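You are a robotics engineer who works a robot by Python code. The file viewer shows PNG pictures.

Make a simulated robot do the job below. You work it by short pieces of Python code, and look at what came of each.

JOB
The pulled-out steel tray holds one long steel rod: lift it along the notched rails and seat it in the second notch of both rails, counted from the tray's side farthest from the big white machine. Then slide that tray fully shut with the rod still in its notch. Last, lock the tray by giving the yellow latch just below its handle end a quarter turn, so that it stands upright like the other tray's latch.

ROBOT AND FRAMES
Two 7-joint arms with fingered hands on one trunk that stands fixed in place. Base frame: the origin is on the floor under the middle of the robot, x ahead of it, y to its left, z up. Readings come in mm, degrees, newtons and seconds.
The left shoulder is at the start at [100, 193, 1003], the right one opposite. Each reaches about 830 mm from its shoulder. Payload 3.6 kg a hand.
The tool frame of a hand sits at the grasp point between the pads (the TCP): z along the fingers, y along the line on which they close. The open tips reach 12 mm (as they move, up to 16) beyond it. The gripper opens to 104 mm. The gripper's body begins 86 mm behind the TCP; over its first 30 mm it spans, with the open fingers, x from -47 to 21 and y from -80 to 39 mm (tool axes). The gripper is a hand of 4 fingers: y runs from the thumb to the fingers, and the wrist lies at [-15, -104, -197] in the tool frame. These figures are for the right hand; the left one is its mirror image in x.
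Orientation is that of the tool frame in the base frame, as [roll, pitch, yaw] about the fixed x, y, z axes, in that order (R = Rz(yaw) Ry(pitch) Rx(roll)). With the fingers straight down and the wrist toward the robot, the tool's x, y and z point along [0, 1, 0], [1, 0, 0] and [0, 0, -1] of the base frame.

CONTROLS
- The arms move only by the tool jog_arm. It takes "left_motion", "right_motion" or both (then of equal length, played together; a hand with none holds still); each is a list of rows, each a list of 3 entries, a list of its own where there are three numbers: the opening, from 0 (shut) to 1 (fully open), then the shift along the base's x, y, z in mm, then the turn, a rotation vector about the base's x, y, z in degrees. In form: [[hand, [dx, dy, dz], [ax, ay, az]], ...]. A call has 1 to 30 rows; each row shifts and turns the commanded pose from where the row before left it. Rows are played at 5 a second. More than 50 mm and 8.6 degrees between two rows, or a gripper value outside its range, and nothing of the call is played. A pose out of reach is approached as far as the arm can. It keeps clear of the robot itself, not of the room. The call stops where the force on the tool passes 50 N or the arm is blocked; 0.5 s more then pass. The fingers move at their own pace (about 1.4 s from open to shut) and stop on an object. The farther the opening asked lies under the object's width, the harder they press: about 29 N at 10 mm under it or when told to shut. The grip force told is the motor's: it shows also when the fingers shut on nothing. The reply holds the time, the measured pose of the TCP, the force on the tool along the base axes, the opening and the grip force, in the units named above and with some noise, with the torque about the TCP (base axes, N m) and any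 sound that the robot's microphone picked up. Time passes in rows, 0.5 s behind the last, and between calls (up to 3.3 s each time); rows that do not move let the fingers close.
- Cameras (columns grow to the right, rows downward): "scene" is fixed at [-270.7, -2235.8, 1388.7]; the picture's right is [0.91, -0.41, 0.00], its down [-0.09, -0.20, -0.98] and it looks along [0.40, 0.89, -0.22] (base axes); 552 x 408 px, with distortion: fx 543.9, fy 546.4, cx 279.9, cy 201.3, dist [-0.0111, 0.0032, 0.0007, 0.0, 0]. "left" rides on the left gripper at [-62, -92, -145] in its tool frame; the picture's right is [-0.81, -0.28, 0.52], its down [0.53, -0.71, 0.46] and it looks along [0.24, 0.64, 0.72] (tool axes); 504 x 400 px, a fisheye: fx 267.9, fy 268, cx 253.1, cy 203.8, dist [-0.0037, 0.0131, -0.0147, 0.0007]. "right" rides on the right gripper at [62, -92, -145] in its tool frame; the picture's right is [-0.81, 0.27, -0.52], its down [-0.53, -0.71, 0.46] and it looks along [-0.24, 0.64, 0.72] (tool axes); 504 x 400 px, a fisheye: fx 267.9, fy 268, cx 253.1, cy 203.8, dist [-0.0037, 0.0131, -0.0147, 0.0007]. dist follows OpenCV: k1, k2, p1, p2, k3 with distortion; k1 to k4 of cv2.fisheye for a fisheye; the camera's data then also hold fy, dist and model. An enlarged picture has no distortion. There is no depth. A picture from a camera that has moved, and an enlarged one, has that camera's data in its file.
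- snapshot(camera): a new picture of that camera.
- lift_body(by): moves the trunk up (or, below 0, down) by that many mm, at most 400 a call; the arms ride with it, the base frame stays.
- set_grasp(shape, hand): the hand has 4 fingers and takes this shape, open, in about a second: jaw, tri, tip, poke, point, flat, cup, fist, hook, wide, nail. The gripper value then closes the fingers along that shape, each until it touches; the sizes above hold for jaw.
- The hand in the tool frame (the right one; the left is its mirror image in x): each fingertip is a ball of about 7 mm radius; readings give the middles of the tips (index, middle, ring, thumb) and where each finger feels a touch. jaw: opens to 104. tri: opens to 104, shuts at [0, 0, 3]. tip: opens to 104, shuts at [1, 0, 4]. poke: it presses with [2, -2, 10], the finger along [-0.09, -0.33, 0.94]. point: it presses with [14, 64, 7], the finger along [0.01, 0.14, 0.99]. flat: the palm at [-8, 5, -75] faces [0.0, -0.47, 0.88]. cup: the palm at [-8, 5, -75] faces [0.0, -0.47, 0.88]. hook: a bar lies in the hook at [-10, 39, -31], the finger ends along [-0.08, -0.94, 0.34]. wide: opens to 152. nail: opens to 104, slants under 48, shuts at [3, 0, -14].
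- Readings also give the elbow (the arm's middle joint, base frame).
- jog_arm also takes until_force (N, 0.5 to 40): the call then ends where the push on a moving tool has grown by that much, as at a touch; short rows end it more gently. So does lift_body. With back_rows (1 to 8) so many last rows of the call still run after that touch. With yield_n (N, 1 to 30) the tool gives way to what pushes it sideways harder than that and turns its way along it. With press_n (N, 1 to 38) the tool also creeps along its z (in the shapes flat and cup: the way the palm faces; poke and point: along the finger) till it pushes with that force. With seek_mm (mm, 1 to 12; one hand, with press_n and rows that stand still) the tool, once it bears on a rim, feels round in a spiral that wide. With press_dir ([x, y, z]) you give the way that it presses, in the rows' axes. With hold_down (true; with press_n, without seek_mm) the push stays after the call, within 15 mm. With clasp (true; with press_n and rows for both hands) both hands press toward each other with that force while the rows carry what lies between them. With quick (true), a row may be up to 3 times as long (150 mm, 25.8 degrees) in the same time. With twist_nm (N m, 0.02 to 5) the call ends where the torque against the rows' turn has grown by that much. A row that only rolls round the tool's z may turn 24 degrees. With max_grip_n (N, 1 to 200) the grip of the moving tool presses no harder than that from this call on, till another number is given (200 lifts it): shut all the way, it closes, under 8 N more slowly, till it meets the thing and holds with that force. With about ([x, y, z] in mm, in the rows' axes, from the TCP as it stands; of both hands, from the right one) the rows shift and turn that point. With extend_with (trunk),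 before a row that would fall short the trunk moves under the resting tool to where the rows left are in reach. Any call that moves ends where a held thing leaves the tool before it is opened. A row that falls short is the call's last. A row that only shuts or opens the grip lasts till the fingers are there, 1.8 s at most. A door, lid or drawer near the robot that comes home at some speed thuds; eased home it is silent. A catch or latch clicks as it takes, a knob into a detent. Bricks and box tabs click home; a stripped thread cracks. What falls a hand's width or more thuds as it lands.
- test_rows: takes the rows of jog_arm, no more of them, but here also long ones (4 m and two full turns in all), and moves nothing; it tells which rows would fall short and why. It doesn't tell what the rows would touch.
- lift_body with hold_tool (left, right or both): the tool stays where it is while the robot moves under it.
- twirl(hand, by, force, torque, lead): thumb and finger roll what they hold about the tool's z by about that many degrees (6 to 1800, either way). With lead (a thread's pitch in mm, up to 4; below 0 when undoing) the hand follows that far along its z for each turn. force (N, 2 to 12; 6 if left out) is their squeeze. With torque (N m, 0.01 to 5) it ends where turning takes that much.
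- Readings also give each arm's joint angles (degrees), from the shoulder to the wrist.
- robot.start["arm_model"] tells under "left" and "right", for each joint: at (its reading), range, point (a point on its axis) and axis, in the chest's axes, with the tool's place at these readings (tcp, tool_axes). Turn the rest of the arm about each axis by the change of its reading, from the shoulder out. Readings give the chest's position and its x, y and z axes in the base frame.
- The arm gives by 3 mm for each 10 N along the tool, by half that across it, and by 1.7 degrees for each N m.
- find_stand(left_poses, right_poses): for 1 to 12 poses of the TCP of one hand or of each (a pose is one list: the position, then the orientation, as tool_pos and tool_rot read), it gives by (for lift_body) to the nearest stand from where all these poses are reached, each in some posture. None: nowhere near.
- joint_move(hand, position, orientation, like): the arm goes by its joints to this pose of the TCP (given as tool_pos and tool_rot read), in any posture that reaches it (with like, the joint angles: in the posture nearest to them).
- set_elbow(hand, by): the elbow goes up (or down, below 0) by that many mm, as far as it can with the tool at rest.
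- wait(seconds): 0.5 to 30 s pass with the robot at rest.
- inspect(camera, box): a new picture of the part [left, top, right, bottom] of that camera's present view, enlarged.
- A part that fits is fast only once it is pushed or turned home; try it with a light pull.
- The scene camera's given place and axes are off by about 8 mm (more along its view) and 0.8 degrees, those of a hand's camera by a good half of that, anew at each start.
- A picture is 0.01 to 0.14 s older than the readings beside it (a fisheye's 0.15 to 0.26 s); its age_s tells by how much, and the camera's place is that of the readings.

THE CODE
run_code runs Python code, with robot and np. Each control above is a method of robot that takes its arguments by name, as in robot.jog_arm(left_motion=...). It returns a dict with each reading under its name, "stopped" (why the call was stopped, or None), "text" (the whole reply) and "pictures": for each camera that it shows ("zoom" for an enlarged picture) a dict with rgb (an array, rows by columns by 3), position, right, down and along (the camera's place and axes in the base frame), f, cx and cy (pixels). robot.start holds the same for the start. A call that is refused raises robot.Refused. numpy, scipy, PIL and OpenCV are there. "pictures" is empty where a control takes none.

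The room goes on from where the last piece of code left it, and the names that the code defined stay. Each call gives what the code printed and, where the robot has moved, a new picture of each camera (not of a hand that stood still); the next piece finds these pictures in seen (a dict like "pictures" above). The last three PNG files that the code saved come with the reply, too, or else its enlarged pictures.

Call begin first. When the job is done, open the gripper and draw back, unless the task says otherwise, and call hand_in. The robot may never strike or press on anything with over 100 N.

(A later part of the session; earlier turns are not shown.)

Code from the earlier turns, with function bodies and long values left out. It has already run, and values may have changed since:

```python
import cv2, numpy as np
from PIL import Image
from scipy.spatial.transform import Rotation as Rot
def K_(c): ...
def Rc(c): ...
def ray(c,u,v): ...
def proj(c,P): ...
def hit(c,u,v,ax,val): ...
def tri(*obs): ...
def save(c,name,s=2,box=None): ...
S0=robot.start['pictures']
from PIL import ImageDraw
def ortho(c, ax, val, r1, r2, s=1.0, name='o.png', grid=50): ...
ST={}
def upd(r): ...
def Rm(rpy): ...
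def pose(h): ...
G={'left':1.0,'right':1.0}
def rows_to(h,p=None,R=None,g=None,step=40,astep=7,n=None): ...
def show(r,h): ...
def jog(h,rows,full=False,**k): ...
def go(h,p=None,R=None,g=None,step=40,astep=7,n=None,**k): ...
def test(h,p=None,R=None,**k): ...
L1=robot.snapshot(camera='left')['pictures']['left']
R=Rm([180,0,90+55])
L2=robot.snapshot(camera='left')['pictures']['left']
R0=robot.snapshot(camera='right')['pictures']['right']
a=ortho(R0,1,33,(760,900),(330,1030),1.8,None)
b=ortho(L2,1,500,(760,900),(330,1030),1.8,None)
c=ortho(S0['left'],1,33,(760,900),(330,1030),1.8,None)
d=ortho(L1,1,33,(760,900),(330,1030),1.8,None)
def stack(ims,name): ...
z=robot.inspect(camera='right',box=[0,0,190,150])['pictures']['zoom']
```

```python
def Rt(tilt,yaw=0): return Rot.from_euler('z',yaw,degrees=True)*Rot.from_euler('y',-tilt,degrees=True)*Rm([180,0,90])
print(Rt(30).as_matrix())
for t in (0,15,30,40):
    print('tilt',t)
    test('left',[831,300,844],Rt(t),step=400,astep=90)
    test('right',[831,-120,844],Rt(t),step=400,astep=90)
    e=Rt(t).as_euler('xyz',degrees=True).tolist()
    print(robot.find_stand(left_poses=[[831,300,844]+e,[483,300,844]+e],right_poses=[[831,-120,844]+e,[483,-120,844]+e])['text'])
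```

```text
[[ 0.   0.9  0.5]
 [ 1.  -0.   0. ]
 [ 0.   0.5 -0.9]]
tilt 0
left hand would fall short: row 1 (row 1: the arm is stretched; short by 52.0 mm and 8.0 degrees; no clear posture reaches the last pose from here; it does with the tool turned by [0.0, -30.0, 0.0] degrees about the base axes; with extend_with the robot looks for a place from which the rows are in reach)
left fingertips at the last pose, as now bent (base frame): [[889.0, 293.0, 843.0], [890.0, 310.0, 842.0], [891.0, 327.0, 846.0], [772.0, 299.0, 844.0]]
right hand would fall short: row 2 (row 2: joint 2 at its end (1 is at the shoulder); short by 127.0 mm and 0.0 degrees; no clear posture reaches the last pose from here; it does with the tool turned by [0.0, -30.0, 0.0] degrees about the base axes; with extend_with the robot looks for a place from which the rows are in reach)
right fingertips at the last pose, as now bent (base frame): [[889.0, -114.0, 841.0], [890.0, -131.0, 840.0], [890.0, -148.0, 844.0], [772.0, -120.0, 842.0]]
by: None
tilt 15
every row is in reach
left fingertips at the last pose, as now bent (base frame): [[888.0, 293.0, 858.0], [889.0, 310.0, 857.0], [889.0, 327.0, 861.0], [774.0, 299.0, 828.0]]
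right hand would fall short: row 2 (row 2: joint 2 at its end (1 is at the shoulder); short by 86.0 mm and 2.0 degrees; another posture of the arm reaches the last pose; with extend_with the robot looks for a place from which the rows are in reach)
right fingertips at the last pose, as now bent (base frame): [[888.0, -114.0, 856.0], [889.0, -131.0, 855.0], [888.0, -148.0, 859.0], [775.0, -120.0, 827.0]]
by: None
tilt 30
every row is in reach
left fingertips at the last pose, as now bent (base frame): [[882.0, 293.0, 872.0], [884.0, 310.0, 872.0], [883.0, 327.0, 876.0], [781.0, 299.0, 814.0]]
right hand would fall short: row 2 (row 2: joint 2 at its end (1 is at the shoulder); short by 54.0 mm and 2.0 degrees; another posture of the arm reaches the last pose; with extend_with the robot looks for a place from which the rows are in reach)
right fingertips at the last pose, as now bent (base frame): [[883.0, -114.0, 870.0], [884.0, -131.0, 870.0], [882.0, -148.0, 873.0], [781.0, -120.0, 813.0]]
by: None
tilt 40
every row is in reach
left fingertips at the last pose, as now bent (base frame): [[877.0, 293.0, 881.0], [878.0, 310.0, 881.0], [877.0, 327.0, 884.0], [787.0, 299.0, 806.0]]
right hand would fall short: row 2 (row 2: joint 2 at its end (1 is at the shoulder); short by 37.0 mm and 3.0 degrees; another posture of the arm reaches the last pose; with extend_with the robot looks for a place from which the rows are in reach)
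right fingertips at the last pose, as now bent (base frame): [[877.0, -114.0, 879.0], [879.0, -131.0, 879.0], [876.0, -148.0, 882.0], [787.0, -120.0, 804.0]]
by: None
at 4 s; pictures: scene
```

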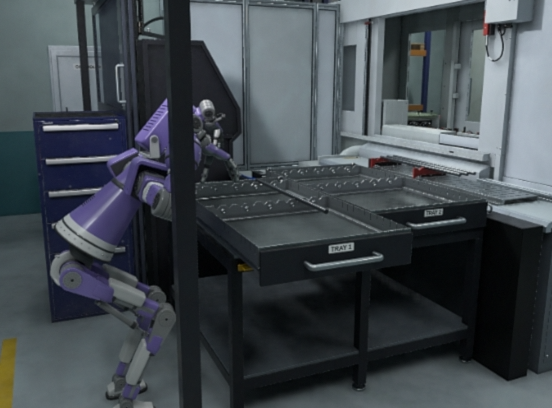

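```python
from scipy.optimize import least_squares
AM=robot.start['arm_model']
def chest(): return np.array(ST['chest position'],float),np.array(ST['chest axes'],float).T
def fk(h,q,ch=None):
    m=AM[h];cp,cR=ch or chest()
    R=np.eye(3);t=np.zeros(3);pts=[]
    for i in range(7):
        p=np.array(m['point'][i]);a=np.array(m['axis'][i]);a=a/np.linalg.norm(a)
        pts.append(R@p+t)
        Ri=Rot.from_rotvec(a*np.radians(q[i]-m['at'][i])).as_matrix()
        t=t+R@(p-Ri@p);R=R@Ri
    p=R@np.array(m['tcp'])+t;Rt_=R@np.array(m['tool_axes']).T
    return cp+cR@p,cR@Rt_,np.array(pts)@cR.T+cp
for h in('left','right'):
    p,R_,pts=fk(h,ST[h+'_joint angles']);print(p,ST[h+'_tool_pos'],Rot.from_matrix(R_).as_euler('xyz',degrees=True),ST[h+'_tool_rot']);print(pts,ST[h+'_elbow'])
def ik(h,p,R,q0,ch=None,w=0.02):
    rg=np.array(AM[h]['range']);Rm_=R.as_matrix();q0=np.clip(np.array(q0,float),rg[:,0]+2.1,rg[:,1]-2.1)
    def f(q):
        pp,RR,_=fk(h,q,ch)
        return np.r_[pp-p,5*Rot.from_matrix(RR@Rm_.T).as_rotvec(degrees=True),w*(q-q0)]
    s=least_squares(f,q0,bounds=(rg[:,0]+2,rg[:,1]-2),max_nfev=60)
    return s.x,np.linalg.norm(s.fun[:6])
def iks(h,p,R,n=14,ch=None):
    rg=np.array(AM[h]['range']);rs=np.random.RandomState(0);out=[]
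    for i in range(n):
        q,e=ik(h,np.array(p,float),R,rs.uniform(rg[:,0],rg[:,1])*0.7+0.3*rg.mean(1),ch)
        if e<2: out.append(q);print('  ',q,'elb',fk(h,q,ch)[2][3],'margin',round(np.min(np.minimum(q-rg[:,0],rg[:,1]-q))))
    return out
for P,t in(([831,-120,844],30),([483,-120,844],30),([483,-120,844],10)):
    print(P,t);iks('right',P,Rt(t))
```

```text
[ 557.6  420.4 1056.6] [557.5, 420.7, 1058.3] [179.9  -0.2 144.9] [179.9, -0.1, 144.9]
[[ 101.1  124.6 1000.8]
 [ 101.1  192.6 1000.8]
 [ 147.1  271.7 1020.6]
 [ 273.2  441.3 1083. ]
 [ 349.5  427.5 1140.6]
 [ 485.4  342.9 1253.6]
 [ 504.4  370.2 1209.7]] [272.3, 438.4, 1085.0]
[ 311.9 -378.1 1040.6] [311.4, -377.9, 1041.8] [-180.    -0.    89.9] [-180.0, 0.0, 89.9]
[[ 101.1 -124.6 1000.8]
 [ 101.1 -192.6 1000.8]
 [  97.6 -285.6  990.6]
 [ 101.3 -505.9  993.3]
 [ 139.3 -487.2 1080.3]
 [ 207.5 -393.1 1237.9]
 [ 240.5 -393.1 1194. ]] [100.0, -506.6, 995.2]
[831, -120, 844] 30
   [ 94.7  -0.7 -11.1  61.7  -3.3 -51.9  12.9] elb [ 377.9 -183.2  854.1] margin 22
   [115.3  22.3 -72.7  61.7  23.4 -45.8  56.5] elb [ 395.1 -285.2  944.3] margin 45
   [ 96.  -17.8  19.9  61.7 162.   48.4 169.2] elb [ 370.5 -106.8  865.7] margin 2
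   [ 118.1   23.   -78.5   61.7 -154.6   44.6 -119.8] elb [ 396.2 -288.1  956. ] margin 9
   [ 95.8   3.5 -18.7  61.7   0.4 -52.   18.7] elb [ 380.2 -202.   858.5] margin 26
   [ 97.5 -21.   26.6  61.7 -20.8 -47.2 -15.7] elb [369.7 -92.9 873.7] margin 2
   [ 110.3   20.4  -62.    61.7 -160.5   47.7 -130.4] elb [ 392.7 -277.1  923.1] margin 3
   [ 94.7  -0.6 -11.3  61.7  -3.2 -51.9  13.1] elb [ 377.9 -183.7  854.2] margin 22
   [ 108.6   19.4  -58.1   61.7 -162.    48.4 -133. ] elb [ 391.8 -273.1  915.6] margin 2
   [ 97.5 -21.   26.6  61.7 -20.8 -47.2 -15.7] elb [369.7 -92.9 873.7] margin 2
   [101.8  13.8 -40.9  61.7  10.8 -50.8  35.2] elb [ 387.1 -248.6  885.4] margin 37
   [ 94.5 -12.3   9.5  61.7 -13.3 -50.1  -3.1] elb [ 372.5 -130.9  856.8] margin 11
   [ 97.5 -21.   26.6  61.7 -20.8 -47.2 -15.7] elb [369.7 -92.9 873.7] margin 2
[483, -120, 844] 30
[483, -120, 844] 10
   [  88.3   38.1  -42.1  141.9   32.7 -113.    61.8] elb [ 313.6 -369.7  853.6] margin 2
   [ -0.4 145.   38.4 141.9  50.1 -58.8 116.6] elb [ 283.7 -356.8 1195.5] margin 2
   [ 110.3   49.7  -66.4  141.9 -137.1  100.1 -101.1] elb [ 316.6 -413.2  944.9] margin 2
   [  88.3   38.1  -42.1  141.9   32.7 -113.    61.8] elb [ 313.7 -369.7  853.6] margin 2
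   [  -0.4  145.    38.3  141.9 -130.    58.8  -63.4] elb [ 283.7 -356.8 1195.6] margin 2
   [  88.3   38.1  -42.1  141.9   32.7 -113.    61.8] elb [ 313.7 -369.7  853.6] margin 2
   [  88.3   38.1  -42.1  141.9 -147.3  113.  -118.3] elb [ 313.6 -369.6  853.3] margin 2
   [  88.3   38.1  -42.1  141.9   32.7 -113.    61.8] elb [ 313.6 -369.7  853.6] margin 2
at 4 s; pictures: none, as the robot has not moved
```

```python
r=go('left',[560,330,1040],Rt(10))
r=upd(robot.lift_body(by=90));print(r['text'])
for P,t in(([831,-120,844],35),([483,-120,844],20),([483,-120,844],10)):
    print(P,t);iks('right',P,Rt(t),n=8)
```

```text
left stop: None pos [560.8, 328.4, 1043.2] rot [169.9, -0.3, 89.9] F [0.0, 0.0, 0.1] T [0.01, -0.04, -0.01] w 103.7 gf 0.0 elb [225.5, 472.5, 1054.6] q [143.4, 69.4, -68.0, 104.0, 77.6, -85.5, 32.9]
time: 9.2
left_tool_pos: [560.2, 328.3, 1131.4]
left_tool_rot: [169.9, -0.3, 90.2]
left_ft_force: [-0.9, -0.2, 0.0]
left_wrist_torque: [0.0, 0.01, 0.01]
left_grip_width: 103.7
left_gripper_force: 0.1
left_shape: jaw
left_fingertips: [[-6.2, 59.1, 2.8], [11.3, 59.6, 3.9], [27.9, 59.5, 0.0], [0.4, -59.1, 2.4]]
left_joint angles: [112.7, 56.7, -31.2, 100.5, 63.4, -100.4, 26.0]
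left_elbow: [264.5, 445.4, 1082.2]
right_tool_pos: [311.3, -378.2, 1130.6]
right_tool_rot: [-180.0, -0.1, 89.9]
right_ft_force: [0.1, -0.6, -0.3]
right_wrist_torque: [0.01, -0.02, -0.02]
right_grip_width: 103.5
right_gripper_force: 0.0
right_shape: jaw
right_fingertips: [[6.1, 58.3, 2.8], [-11.0, 59.0, 4.2], [-27.8, 59.7, -0.1], [-0.3, -58.9, 2.6]]
right_joint angles: [35.5, 83.8, 61.7, 124.2, 101.6, -115.1, 32.1]
right_elbow: [98.6, -507.6, 1084.2]
trunk travel left (down, up): [-321.0, 215.0]
chest position: [67.4, -0.4, 1103.9]
chest axes: [[0.8379, 0.0001, -0.5458], [0.0, 1.0, 0.0001], [0.5458, -0.0001, 0.8379]]
[831, -120, 844] 35
   [ 84.5  -7.3   2.2  48.9 -12.8 -28.5   6.6] elb [ 344.4 -154.3  922.6] margin 16
   [100.4  16.4 -70.5  48.9   1.8 -31.9  69.9] elb [ 371.3 -254.4  983.4] margin 39
   [ 88.3   6.9 -32.5  48.9  -6.4 -31.3  38.5] elb [ 354.3 -215.   935.6] margin 30
   [ 84.5  -7.2   2.   48.9 -12.7 -28.5   6.8] elb [ 344.4 -154.8  922.6] margin 16
   [ 89.4 -20.7  36.7  48.9 -15.4 -24.6 -27. ] elb [345.1 -99.1 946.9] margin 2
[483, -120, 844] 20
   [ 40.2  14.3 -21.8 140.2  -7.8 -89.3  24.8] elb [ 149.  -259.4  793.6] margin 4
   [ 71.2  47.  -58.9 140.2   4.7 -90.6  69.3] elb [ 238.9 -404.   920.5] margin 4
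   [ 41.   16.1 -22.9 140.2  -7.3 -89.6  26.8] elb [ 152.5 -268.3  796.5] margin 4
   [ 32.  -21.   -4.9 140.2 -15.3 -81.3 -13.2] elb [107.8 -78.7 802.1] margin 2
[483, -120, 844] 10
   [  50.2   17.   -23.3  136.4    2.2 -102.5   29. ] elb [ 198.8 -273.3  812.5] margin 8
   [-27.3 145.   39.2 136.4  31.  -66.  122.2] elb [ 326.6 -357.  1205. ] margin 2
   [ 41.4 -21.   -3.4 136.4 161.5  96.2 167.1] elb [155.  -79.4 809.6] margin 2
   [  87.6   49.1  -68.2  136.4 -156.4   91.4 -104.8] elb [ 273.4 -411.1  971.2] margin 8
   [  52.1   20.9  -26.   136.4    4.6 -102.3   33.6] elb [ 205.5 -292.3  821.6] margin 8
   [ 41.4 -21.   -3.4 136.4 -18.5 -96.3 -12.9] elb [155.1 -79.4 809.6] margin 2
   [ -27.2  145.    39.1  136.4 -149.    65.9  -57.8] elb [ 326.6 -357.  1205.1] margin 2
at 9 s; pictures: scene, right, left
```

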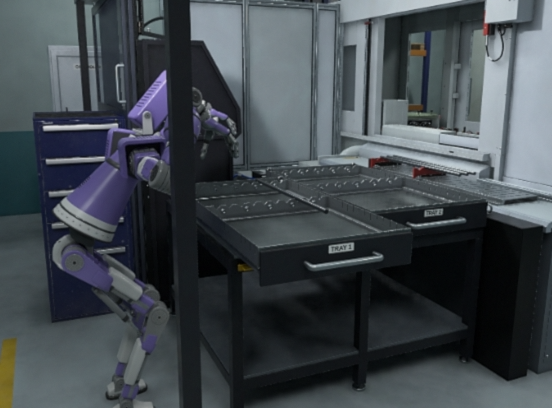

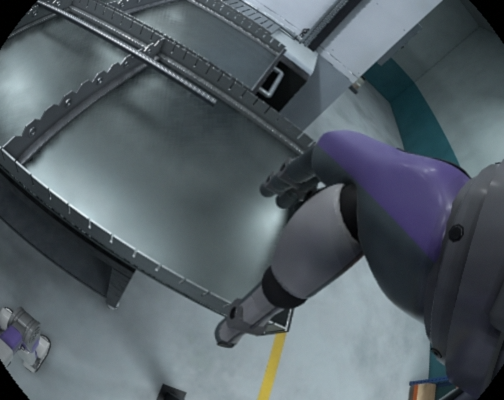

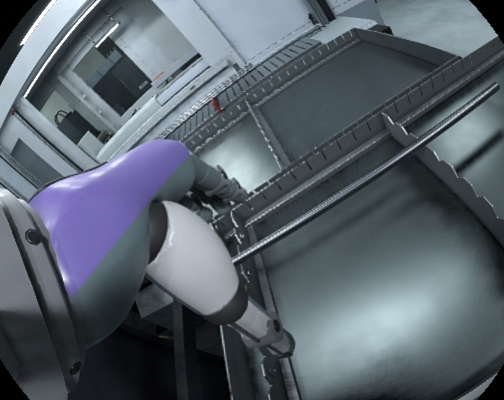

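```python
def jpath(h,q1,n=8):
    q0=np.array(ST[h+'_joint angles'])
    for s in np.linspace(0,1,n):
        p,R_,pts=fk(h,q0+(q1-q0)*s);print('  tcp',p,'elb',pts[3],'wr',pts[5])
q,e=ik('right',np.array([620,-200,1060.]),Rt(15),[105,50,-65,100,45,-80,50]);print(q,e);jpath('right',q)
```

```text
[117.   49.  -57.1 106.6  52.6 -85.3  48.2] 0.0015318153190776842
  tcp [ 313.  -377.9 1130.6] elb [  98.4 -506.  1085.3] wr [ 209.  -393.3 1328. ]
  tcp [ 354.3 -383.  1110. ] elb [ 114.1 -503.1 1058.8] wr [ 244.  -414.6 1302. ]
  tcp [ 401.1 -376.5 1089. ] elb [ 139.4 -496.5 1037.7] wr [ 285.9 -420.6 1275.6]
  tcp [ 450.9 -356.5 1071. ] elb [ 172.1 -486.  1025. ] wr [ 332.2 -408.2 1253.3]
  tcp [ 500.4 -324.  1058.5] elb [ 208.9 -471.8 1022.9] wr [ 378.  -377.1 1238. ]
  tcp [ 546.2 -282.9 1052.6] elb [ 246.2 -454.4 1032.5] wr [ 418.1 -330.4 1229.7]
  tcp [ 586.1 -239.3 1053.3] elb [ 280.3 -434.3 1053.7] wr [ 448.5 -273.7 1226.2]
  tcp [ 620. -200. 1060.] elb [ 307.8 -412.4 1085.1] wr [ 468.1 -215.  1223.5]
at 9 s; pictures: none, as the robot has not moved
```

```python
def jm(h,p,R,q):
    r=upd(robot.joint_move(hand=h,position=list(map(float,p)),orientation=R.as_euler('xyz',degrees=True).tolist(),like=list(map(float,q))));show(r,h);return r
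jm('right',[620,-200,1060],Rt(15),q)
def go2(pl,pr,Rl=None,Rr=None,g=None,step=40,astep=7,n=None,dry=False,**k):
    if n is None:n=max(len(rows_to('left',pl,Rl,g,step,astep)),len(rows_to('right',pr,Rr,g,step,astep)))
    L=rows_to('left',pl,Rl,g,n=n);R_=rows_to('right',pr,Rr,g,n=n)
    if dry: print(robot.test_rows(left_motion=L,right_motion=R_)['text']);return
    return jog2(L,R_,**k)
def jog2(L,R_,**k):
    r=upd(robot.jog_arm(left_motion=L,right_motion=R_,**k));G['left']=L[-1][0];G['right']=R_[-1][0]
    show(r,'left');show(r,'right')
    for l in r['text'].split('\n'):
        if any(w in l.lower() for w in('sound','touch','short','heard')):print('  ',l)
    return r
go2([780,310,940],[780,-120,940],Rt(25),Rt(25),dry=True)
r=go2([780,310,940],[780,-120,940],Rt(25),Rt(25),g=0.6)
robot.wait(seconds=0.5)
L3=robot.snapshot(camera='left')['pictures']['left'];R3=robot.snapshot(camera='right')['pictures']['right']
stack([ortho(L3,2,844,(700,1000),(-350,650),1.2,None),ortho(R3,2,844,(700,1000),(-350,650),1.2,None)],'a.png')
print(ST['chest position'])
```

```text
right stop: None pos [620.2, -199.4, 1060.8] rot [164.8, 0.0, 89.7] F [-0.3, 0.1, 0.1] T [0.02, 0.01, -0.02] w 103.6 gf 0.1 elb [310.2, -409.8, 1077.4] q [114.5, 47.7, -53.5, 106.3, 50.8, -86.9, 46.9]
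every row is in reach
left fingertips at the last pose, as now bent (base frame): [[833.0, 305.0, 961.0], [835.0, 322.0, 961.0], [834.0, 339.0, 965.0], [727.0, 311.0, 913.0]]
right fingertips at the last pose, as now bent (base frame): [[834.0, -114.0, 961.0], [835.0, -131.0, 960.0], [834.0, -148.0, 964.0], [727.0, -121.0, 913.0]]
left stop: None pos [781.0, 309.7, 940.2] rot [155.0, 0.2, 90.1] F [-0.1, 1.0, -0.4] T [-0.01, -0.03, -0.02] w 64.0 gf 0.0 elb [328.6, 363.0, 992.7] q [96.6, 36.6, -38.7, 65.8, 39.4, -49.3, 16.5]
right stop: None pos [780.2, -119.8, 939.1] rot [155.4, -0.1, 90.4] F [0.5, 0.5, -0.2] T [-0.01, 0.02, 0.0] w 63.9 gf 0.0 elb [370.3, -299.9, 1014.4] q [106.4, 24.3, -62.5, 70.7, 26.1, -56.7, 48.1]
[67.0, -0.9, 1102.5]
at 15 s; pictures: scene, right, left, a.png
```

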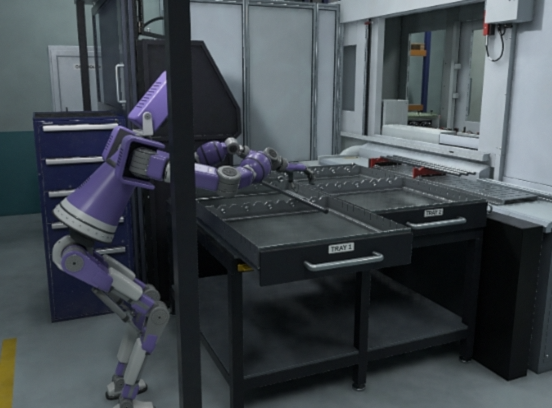

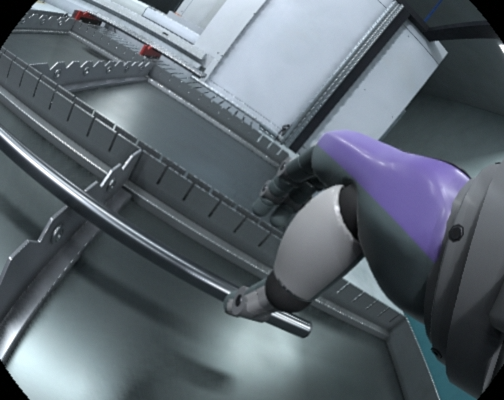

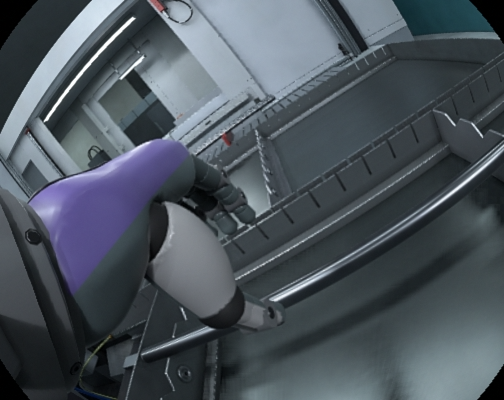

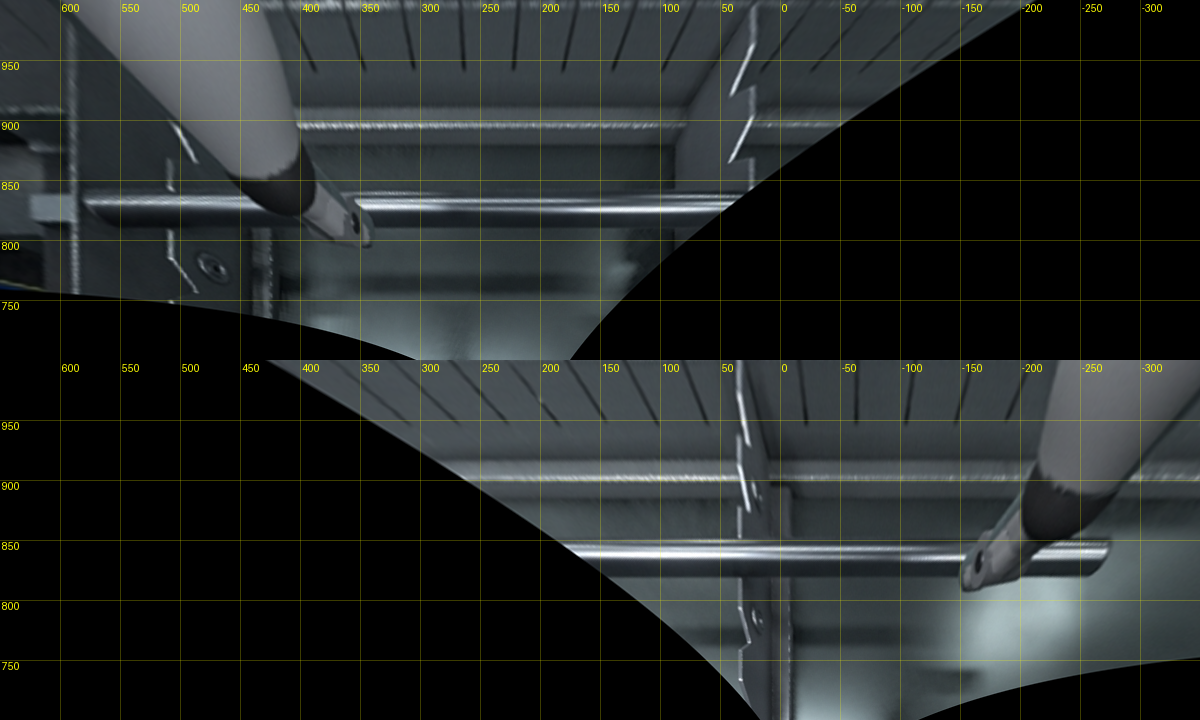

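```python
r=go2([815,310,890],[815,-120,890],Rt(25),Rt(25),step=20)
r=go2([831,310,841],[832,-120,841],Rt(25),Rt(25),step=8,until_force=6)
print(ST['left_fingertips'],ST['right_fingertips'])
z=robot.inspect(camera='scene',box=[250,155,340,222])['pictures']['zoom']
z=robot.inspect(camera='right',box=[170,150,340,340])
z=robot.inspect(camera='left',box=[160,150,330,340])
```

```text
left stop: None pos [812.6, 309.9, 891.1] rot [155.0, 0.1, 90.2] F [-1.3, 0.3, 0.2] T [0.02, -0.02, 0.01] w 64.0 gf 0.0 elb [348.4, 328.0, 991.7] q [98.3, 29.4, -39.8, 48.3, 41.3, -38.6, 8.5]
right stop: None pos [815.1, -120.8, 889.3] rot [155.2, 0.0, 89.8] F [0.1, -0.5, -0.3] T [0.04, -0.01, -0.02] w 63.9 gf 0.1 elb [381.1, -263.0, 1006.6] q [105.6, 17.7, -64.9, 54.1, 24.2, -45.2, 47.4]
left stop: None pos [830.7, 310.5, 838.9] rot [155.0, 0.2, 89.6] F [0.1, 0.6, 0.1] T [0.01, -0.02, -0.01] w 64.0 gf 0.0 elb [368.1, 285.3, 999.7] q [101.6, 21.2, -38.7, 26.0, 52.0, -26.8, -9.6]
right stop: None pos [832.4, -120.3, 841.5] rot [154.8, 0.2, 90.1] F [0.5, -1.1, -0.6] T [0.0, -0.01, -0.01] w 63.9 gf 0.1 elb [380.4, -228.5, 1000.0] q [103.9, 11.6, -64.9, 39.6, 22.6, -34.7, 45.7]
[[-5.5, 37.6, 3.6], [11.5, 37.9, 4.2], [26.9, 38.8, -0.1], [0.1, -39.2, 3.6]] [[6.0, 38.0, 3.3], [-11.0, 37.6, 4.0], [-26.9, 38.6, 0.4], [-0.7, -38.1, 3.0]]
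at 19 s; pictures: scene, right, left, 044_zoom.png, 045_zoom.png, 046_zoom.png
```

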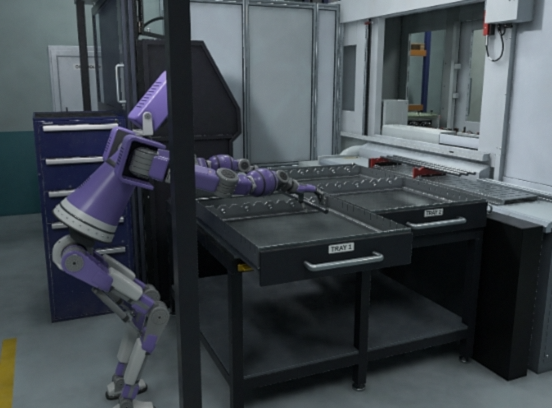

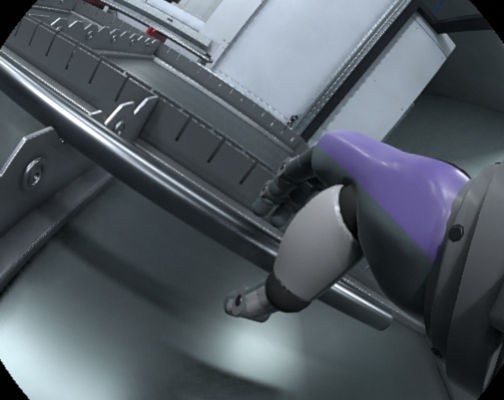

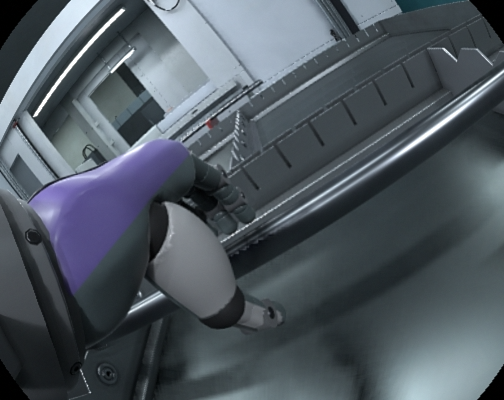

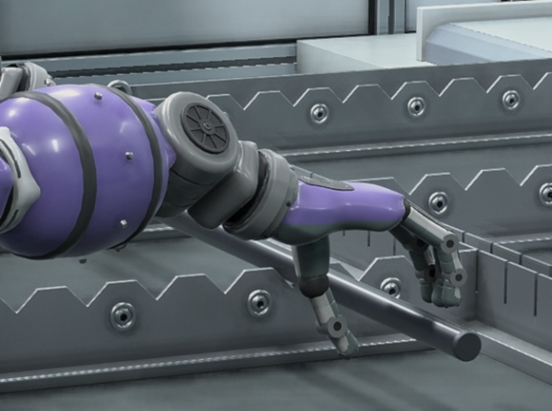

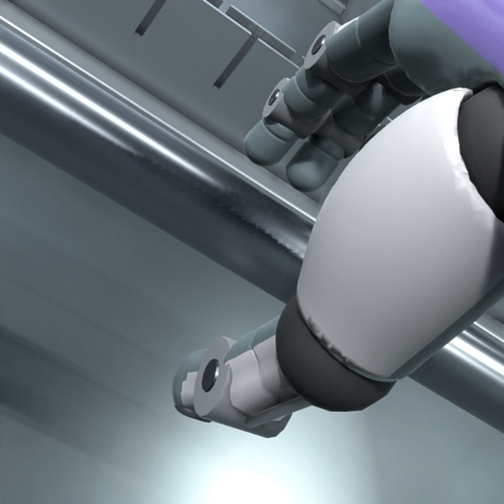

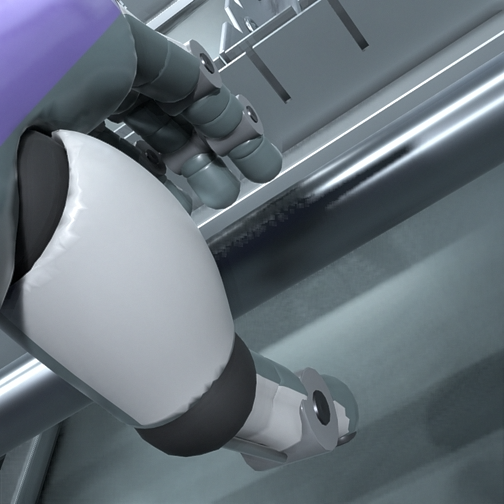

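```python
L4=robot.snapshot(camera='left')['pictures']['left'];R4=robot.snapshot(camera='right')['pictures']['right']
stack([ortho(L4,2,844,(770,900),(150,400),4,None,grid=10),ortho(R4,2,844,(770,900),(-200,50),4,None,grid=10)],'a.png')
stack([ortho(L3,2,844,(770,900),(150,400),4,None,grid=10),ortho(R3,2,844,(770,900),(-200,50),4,None,grid=10)],'b.png')
for c in(L3,L4,R3,R4):print(c['position'])
for h,c in(('left',L4),('right',R4)):
    p,R_=pose(h);print(proj(c,p+R_.apply(np.array(ST[h+'_fingertips']))))
save(L4,'c.png',3,box=(170,150,330,340))
```

```text
[ 636.2  247.6 1031.8]
[686.7 250.3 932.8]
[ 637.1  -59.3 1031.7]
[687.8 -57.7 933.6]
[[248.8 212.6]
 [231.6 224. ]
 [213.1 230.8]
 [274.6 308.4]]
[[259.3 210.7]
 [276.1 222.9]
 [294.6 230.3]
 [235.8 305.9]]
at 19 s; pictures: a.png, b.png, c.png
```

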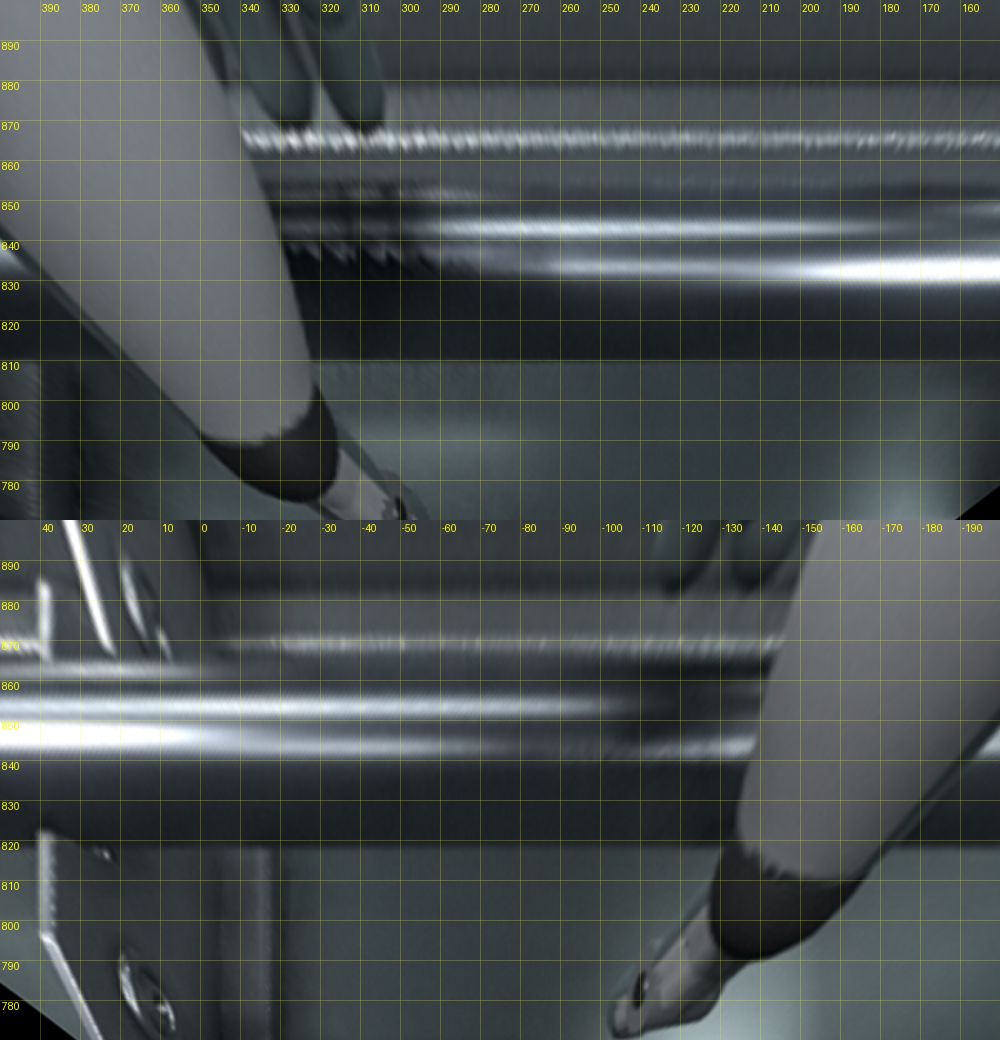

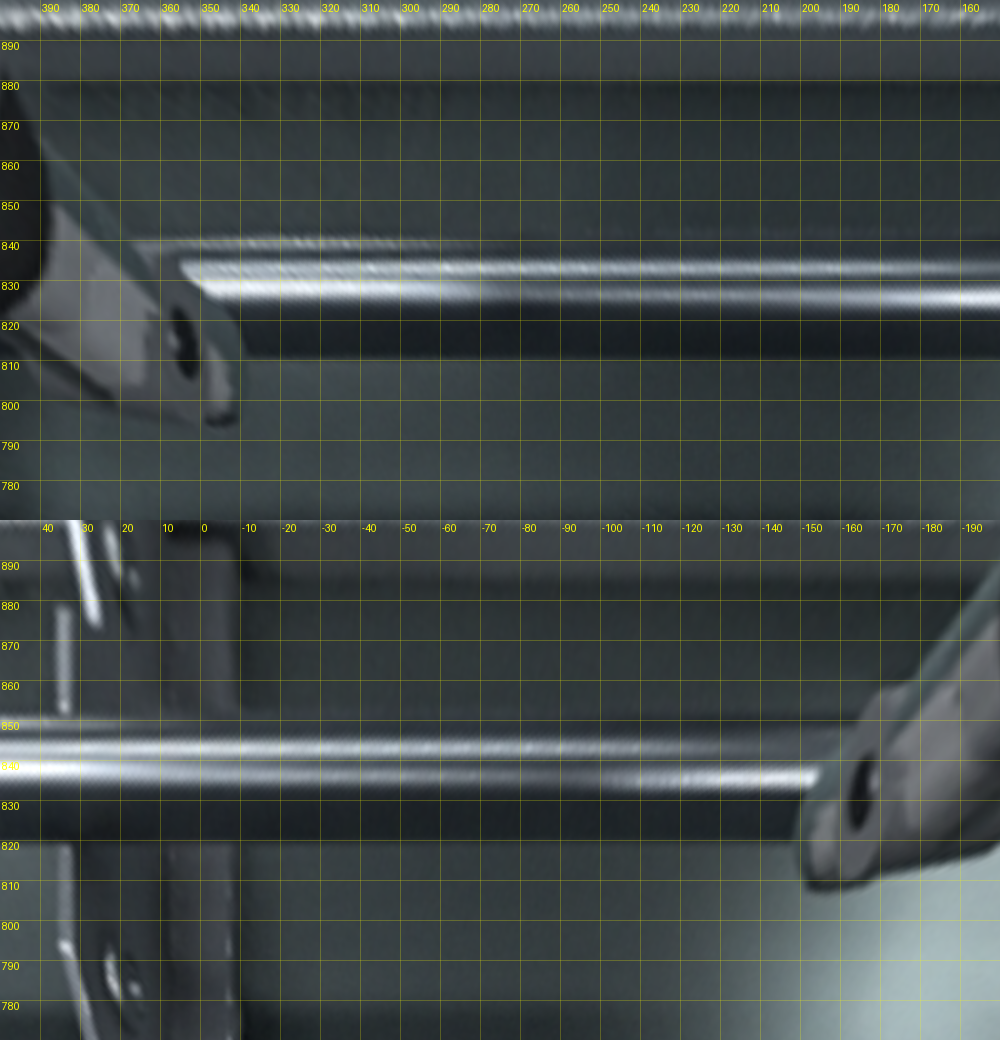

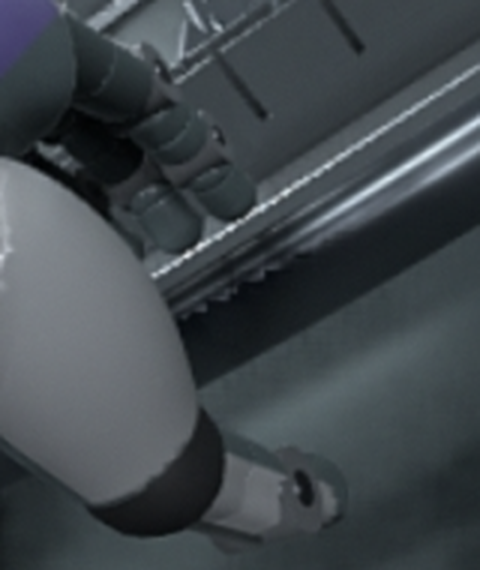

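```python
r=go2([828,310,843.5],[829,-120,843.5],Rt(25),Rt(25),n=1)
Z=[0,0,0]
r=jog2([[0.35,Z,Z]],[[0.35,Z,Z]])
r=jog2([[0.0,Z,Z]]*4,[[0.0,Z,Z]]*4)
print(r['text'])
z=robot.inspect(camera='scene',box=[280,170,340,215])['pictures']['zoom']
z=robot.inspect(camera='right',box=[190,190,320,320])
z=robot.inspect(camera='left',box=[190,190,320,320])
```

```text
left stop: None pos [828.4, 311.0, 843.3] rot [155.3, -0.3, 90.0] F [0.2, -0.5, -0.1] T [-0.01, 0.01, -0.02] w 64.0 gf 0.1 elb [362.6, 297.6, 997.6] q [100.1, 23.0, -39.8, 31.4, 47.2, -28.8, -2.9]
right stop: None pos [826.8, -122.0, 843.7] rot [154.8, 0.2, 90.1] F [-1.1, 0.8, -0.8] T [0.01, 0.0, 0.05] w 63.9 gf 0.1 elb [379.3, -237.0, 998.4] q [103.4, 12.9, -64.8, 42.6, 21.8, -36.3, 46.6]
left stop: None pos [828.7, 310.6, 843.5] rot [155.2, -0.3, 90.0] F [-0.6, -0.1, 0.9] T [-0.02, 0.02, -0.05] w 35.5 gf 0.1 elb [362.6, 297.6, 997.6] q [100.2, 22.8, -39.8, 31.2, 47.4, -28.7, -3.2]
right stop: None pos [826.7, -121.8, 843.7] rot [154.8, 0.2, 90.1] F [0.4, -0.2, 0.1] T [-0.02, 0.01, 0.01] w 35.1 gf 0.0 elb [379.3, -237.0, 998.4] q [103.4, 12.9, -64.8, 42.5, 21.9, -36.2, 46.6]
left stop: None pos [829.7, 311.3, 838.1] rot [155.3, -0.2, 89.9] F [-0.7, 0.8, -5.0] T [-0.05, -0.1, -0.07] w 5.1 gf 29.2 elb [364.0, 293.5, 992.3] q [100.0, 22.7, -39.7, 30.8, 47.8, -28.3, -3.8]
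right stop: None pos [830.3, -119.8, 840.2] rot [154.9, 0.2, 90.1] F [-0.5, 0.3, -4.1] T [-0.01, -0.08, 0.02] w 6.4 gf 29.1 elb [378.8, -235.2, 996.6] q [103.2, 12.7, -64.8, 42.1, 21.7, -35.8, 46.8]
   left_touch: [[-7.3, 8.0, -6.9], [10.2, 5.6, -4.8], [28.2, 6.9, -6.2], [-0.9, -10.3, -10.5]]
   right_touch: [[6.6, 9.0, -8.3], [-9.2, 4.9, -4.7], [-26.8, 6.2, -5.8], [-0.3, -10.0, -8.9]]
time: 23.5
left_tool_pos: [829.7, 311.3, 838.1]
left_tool_rot: [155.3, -0.2, 89.9]
left_ft_force: [-0.7, 0.8, -5.0]
left_mean force: [0.89, 0.19, -0.87]
left_wrist_torque: [-0.05, -0.1, -0.07]
left_grip_width: 5.1
left_gripper_force: 29.2
left_shape: jaw
left_fingertips: [[-6.2, 5.2, 3.2], [10.1, 1.8, 2.3], [28.2, 7.6, -0.1], [-0.7, -9.1, 1.9]]
left_touch: [[-7.3, 8.0, -6.9], [10.2, 5.6, -4.8], [28.2, 6.9, -6.2], [-0.9, -10.3, -10.5]]
left_joint angles: [100.0, 22.7, -39.7, 30.8, 47.8, -28.3, -3.8]
left_elbow: [364.0, 293.5, 992.3]
right_tool_pos: [830.3, -119.8, 840.2]
right_tool_rot: [154.9, 0.2, 90.1]
right_ft_force: [-0.5, 0.3, -4.1]
right_mean force: [0.44, 0.18, -0.96]
right_wrist_torque: [-0.01, -0.08, 0.02]
right_grip_width: 6.4
right_gripper_force: 29.1
right_shape: jaw
right_fingertips: [[4.6, 5.4, 3.4], [-10.0, 2.8, 1.2], [-27.1, 8.0, -0.6], [0.3, -9.8, 0.5]]
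right_touch: [[6.6, 9.0, -8.3], [-9.2, 4.9, -4.7], [-26.8, 6.2, -5.8], [-0.3, -10.0, -8.9]]
right_joint angles: [103.2, 12.7, -64.8, 42.1, 21.7, -35.8, 46.8]
right_elbow: [378.8, -235.2, 996.6]
left joints allow a turn about the tool's z of: [0.0, 0.0]
right joints allow a turn about the tool's z of: [40.0, -10.0]
trunk travel left (down, up): [-321.0, 215.0]
chest position: [68.9, 1.3, 1102.3]
chest axes: [[0.8359, -0.0002, -0.5488], [0.0, 1.0, -0.0004], [0.5488, 0.0003, 0.8359]]
at 23 s; pictures: scene, right, left, 053_zoom.png, 054_zoom.png, 055_zoom.png
```

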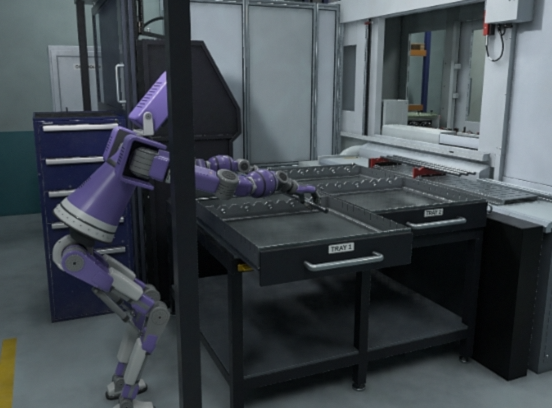

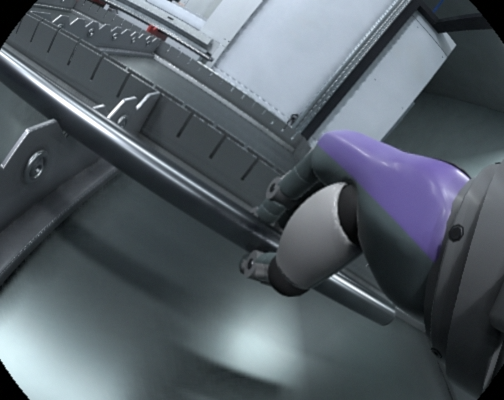

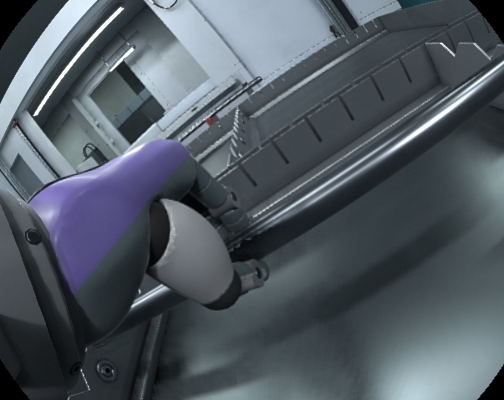

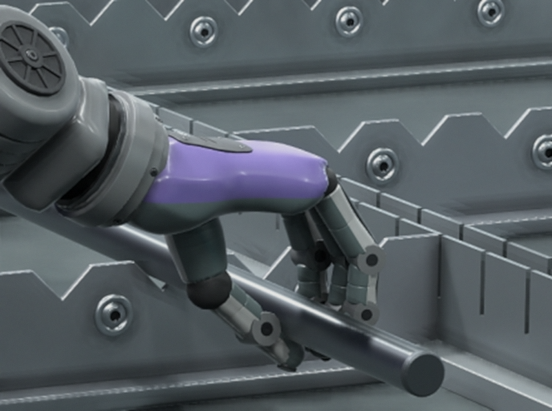

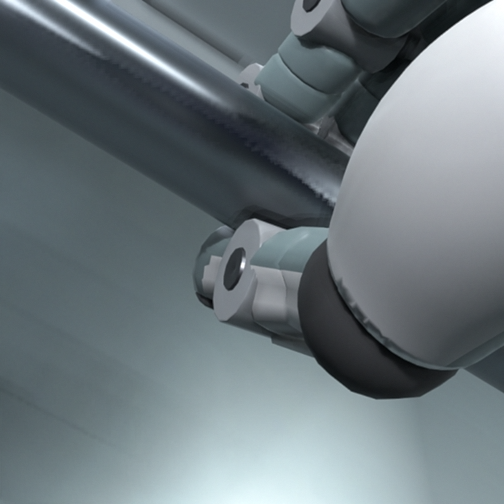

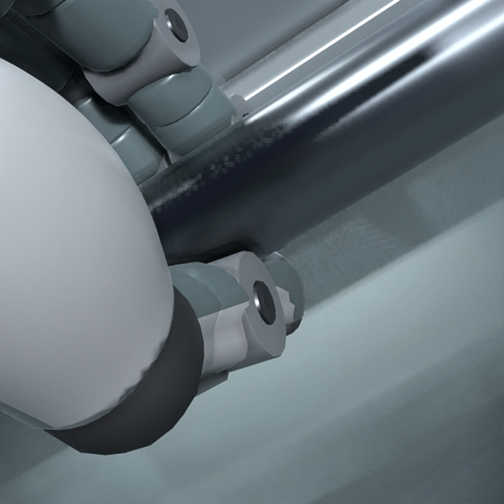

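```python
def touches(r):
    for h in('left','right'):print(h,'mean',r.get(h+'_mean force'),'tips',r[h+'_fingertips'])
rows=[[0,[-0.5,0,5],Z]]*4+[[0,Z,Z]]*3
r=jog2(rows,rows);touches(r)
rows=[[0,[-2,0,7],Z]]*5+[[0,Z,Z]]*3
r=jog2(rows,rows);touches(r)
z=robot.inspect(camera='scene',box=[230,155,350,245])['pictures']['zoom']
```

```text
left stop: None pos [826.1, 310.0, 861.7] rot [155.2, -0.2, 90.0] F [0.5, 2.2, -16.2] T [-0.07, -0.14, -0.04] w 4.3 gf 28.9 elb [357.4, 309.0, 995.3] q [99.5, 25.3, -39.7, 38.1, 44.0, -32.8, 2.1]
right stop: None pos [827.8, -120.6, 862.3] rot [154.8, 0.1, 90.1] F [-0.1, -2.9, -9.1] T [0.08, -0.08, 0.08] w 5.5 gf 29.2 elb [378.1, -248.2, 1003.9] q [104.2, 14.5, -64.0, 46.4, 22.8, -39.4, 45.9]
   left_touch: [[-7.6, 9.0, -7.9], [12.2, 4.4, -5.5], [27.1, 6.1, -6.3], [-0.7, -9.9, -9.0]]
   right_touch: [[5.9, 9.7, -8.8], [-10.6, 5.0, -6.0], [-27.4, 5.9, -6.1], [-0.2, -9.9, -9.9]]
left mean [-0.26, 2.42, -14.75] tips [[-6.2, 5.2, 3.2], [12.1, 2.6, 2.3], [27.3, 7.4, 0.1], [-1.6, -9.9, 0.7]]
right mean [0.01, -2.57, -8.73] tips [[4.6, 5.4, 3.4], [-9.5, 2.4, 2.3], [-27.4, 7.2, -1.3], [0.3, -9.8, 0.5]]
left stop: None pos [817.3, 309.9, 895.4] rot [155.1, -0.1, 89.9] F [-0.4, 1.2, -14.6] T [-0.04, -0.09, -0.08] w 4.6 gf 29.2 elb [349.9, 325.7, 998.0] q [99.3, 29.1, -40.4, 47.4, 41.8, -38.8, 7.9]
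right stop: None pos [818.2, -120.8, 895.7] rot [154.9, 0.1, 90.2] F [-0.5, -2.0, -7.8] T [0.04, -0.04, 0.06] w 5.6 gf 29.0 elb [379.4, -261.0, 1012.7] q [105.3, 17.6, -62.8, 54.2, 24.2, -45.5, 45.3]
   left_touch: [[-7.0, 9.2, -8.2], [11.4, 4.9, -4.9], [27.8, 6.1, -5.8], [-1.4, -10.2, -9.7]]
   right_touch: [[7.2, 10.2, -12.1], [-10.9, 4.2, -5.2], [-27.1, 6.0, -7.0], [1.4, -8.9, -9.9]]
left mean [-0.48, 1.73, -14.55] tips [[-6.2, 5.2, 3.2], [10.7, 2.0, 2.6], [26.7, 6.8, -0.8], [-1.6, -9.9, 0.7]]
right mean [0.1, -1.81, -8.78] tips [[4.6, 5.4, 3.4], [-11.2, 3.0, 1.8], [-27.4, 7.2, -1.3], [-0.1, -8.9, -0.4]]
at 27 s; pictures: scene, right, left, 059_zoom.png
```

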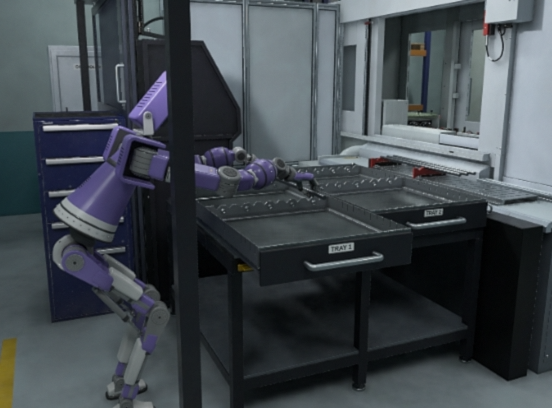

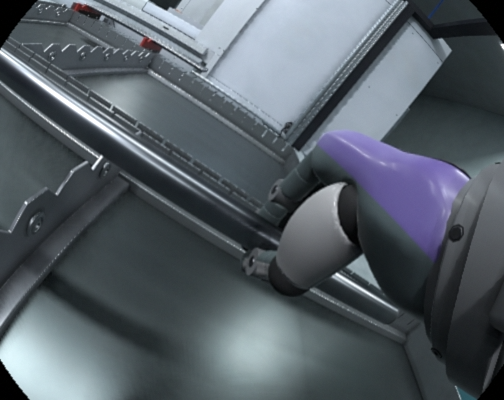

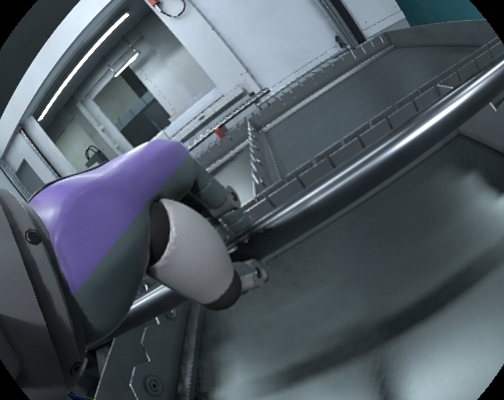

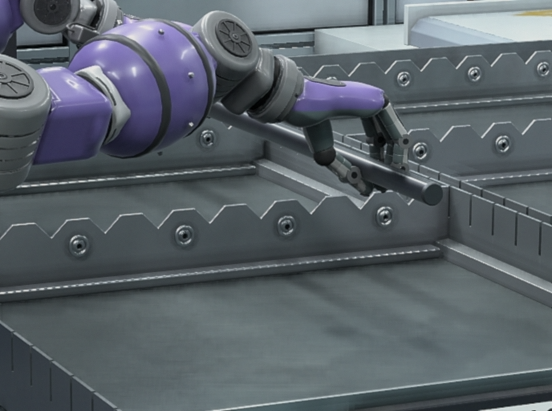

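```python
go2([480,310,895],[480,-120.5,895],Rt(8),Rt(8),dry=True,step=20)
rows=[[0,[-10,0,0],[0,0.5,0]]]+[[0,[-17,0,0],[0,0.8,0]]]*10+[[0,[-10,0,0],[0,0.5,0]]]+[[0,Z,Z]]*2
r=jog2(rows,rows);touches(r)
```

```text
every row is in reach
left fingertips at the last pose, as now bent (base frame): [[486.0, 305.0, 896.0], [483.0, 322.0, 897.0], [487.0, 337.0, 900.0], [471.0, 309.0, 896.0]]
right fingertips at the last pose, as now bent (base frame): [[483.0, -115.0, 896.0], [481.0, -131.0, 897.0], [485.0, -147.0, 901.0], [469.0, -120.0, 897.0]]
left stop: None pos [629.1, 310.9, 898.9] rot [164.0, 0.0, 89.7] F [0.5, -3.1, -15.4] T [-0.04, -0.07, -0.04] w 4.4 gf 29.3 elb [223.1, 450.9, 983.5] q [77.7, 59.0, -35.5, 105.2, 42.8, -62.6, 35.0]
right stop: None pos [625.8, -121.5, 898.7] rot [163.6, 0.0, 90.2] F [0.0, 2.1, -8.0] T [0.04, 0.0, 0.01] w 5.7 gf 28.8 elb [321.0, -376.6, 987.9] q [97.3, 40.2, -62.9, 110.4, 27.7, -78.9, 61.3]
   left_touch: [[-6.2, 8.6, -9.3], [9.7, 5.7, -5.9], [27.8, 6.1, -6.6], [-1.8, -9.4, -11.0]]
   right_touch: [[7.1, 9.7, -13.2], [-10.2, 3.9, -6.8], [-28.2, 4.7, -8.6], [0.7, -9.5, -11.3]]
left mean [-0.1, -1.62, -14.78] tips [[-5.9, 4.5, 1.8], [9.6, 2.0, 2.6], [26.7, 6.8, -0.8], [-0.9, -9.5, 0.8]]
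right mean [0.12, 1.36, -8.86] tips [[5.5, 4.4, 2.2], [-9.9, 1.4, 1.7], [-26.5, 6.0, -1.4], [0.6, -8.1, -0.4]]
at 31 s; pictures: scene, right, left
```

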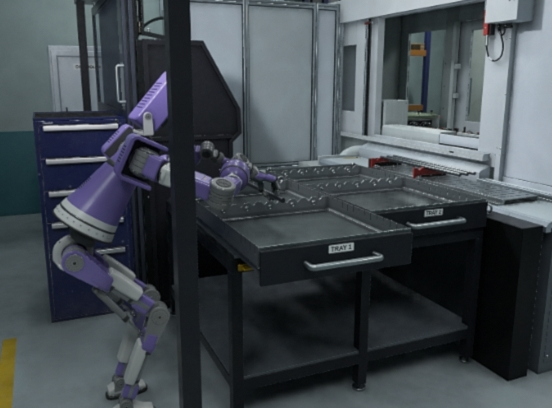

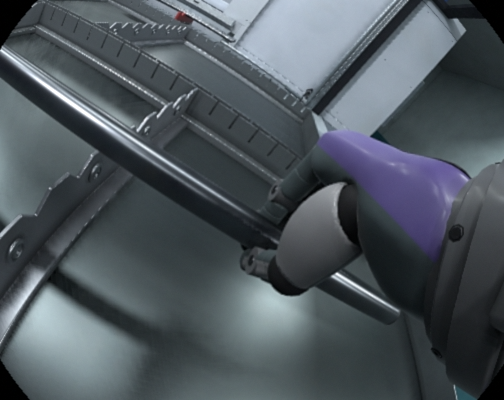

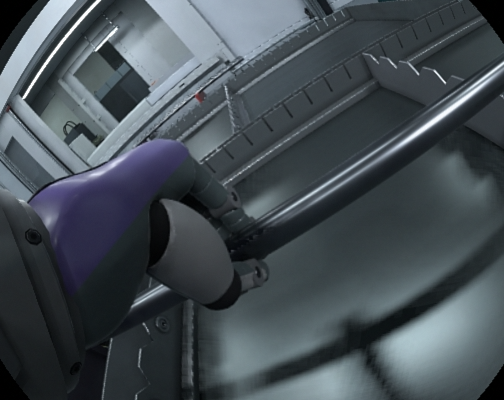

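```python
rows=[[0,[-9,0,0],[0,0.5,0]]]+[[0,[-16.25,0,0],[0,0.85,0]]]*8+[[0,[-9,0,0],[0,0.5,0]]]+[[0,Z,Z]]*3
r=jog2(rows,rows);touches(r)
L5=robot.snapshot(camera='left')['pictures']['left'];R5=robot.snapshot(camera='right')['pictures']['right']
stack([ortho(R5,1,33,(790,930),(340,700),2.6,None,grid=20),ortho(L5,1,502,(790,930),(340,700),2.6,None,grid=20),ortho(L5,1,31,(790,930),(340,700),2.6,None,grid=20)],'a.png')
z=robot.inspect(camera='scene',box=[185,165,275,232])['pictures']['zoom'];save(z,'b.png',1.5)
```

```text
left stop: None pos [479.7, 310.3, 897.6] rot [171.8, -0.2, 89.7] F [-0.4, 0.1, -14.2] T [-0.09, -0.06, -0.08] w 4.4 gf 29.4 elb [118.2, 504.7, 1080.0] q [62.2, 87.4, -30.5, 132.4, 52.9, -59.6, 52.9]
right stop: None pos [476.2, -120.7, 898.6] rot [171.7, 0.0, 89.7] F [-0.1, 0.1, -8.8] T [0.08, 0.02, -0.04] w 4.3 gf 29.7 elb [288.7, -408.1, 991.5] q [93.5, 47.7, -61.0, 138.6, 35.4, -99.3, 73.2]
   left_touch: [[-6.9, 10.3, -12.6], [10.4, 5.1, -6.4], [28.2, 6.4, -7.8], [-1.0, -8.8, -9.9]]
   right_touch: [[8.7, 9.8, -13.3], [-8.0, 2.7, -5.2], [-28.6, 6.2, -7.6], [1.7, -8.5, -10.7]]
left mean [-0.61, -0.29, -14.74] tips [[-6.1, 4.3, 2.1], [9.6, 2.0, 2.6], [27.8, 6.3, -1.0], [-0.3, -9.7, 0.6]]
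right mean [0.19, -0.02, -8.92] tips [[7.0, 4.1, 3.4], [-9.9, -0.5, 0.2], [-27.1, 5.3, -2.3], [0.6, -8.1, -0.4]]
at 33 s; pictures: scene, right, left, a.png, b.png
```

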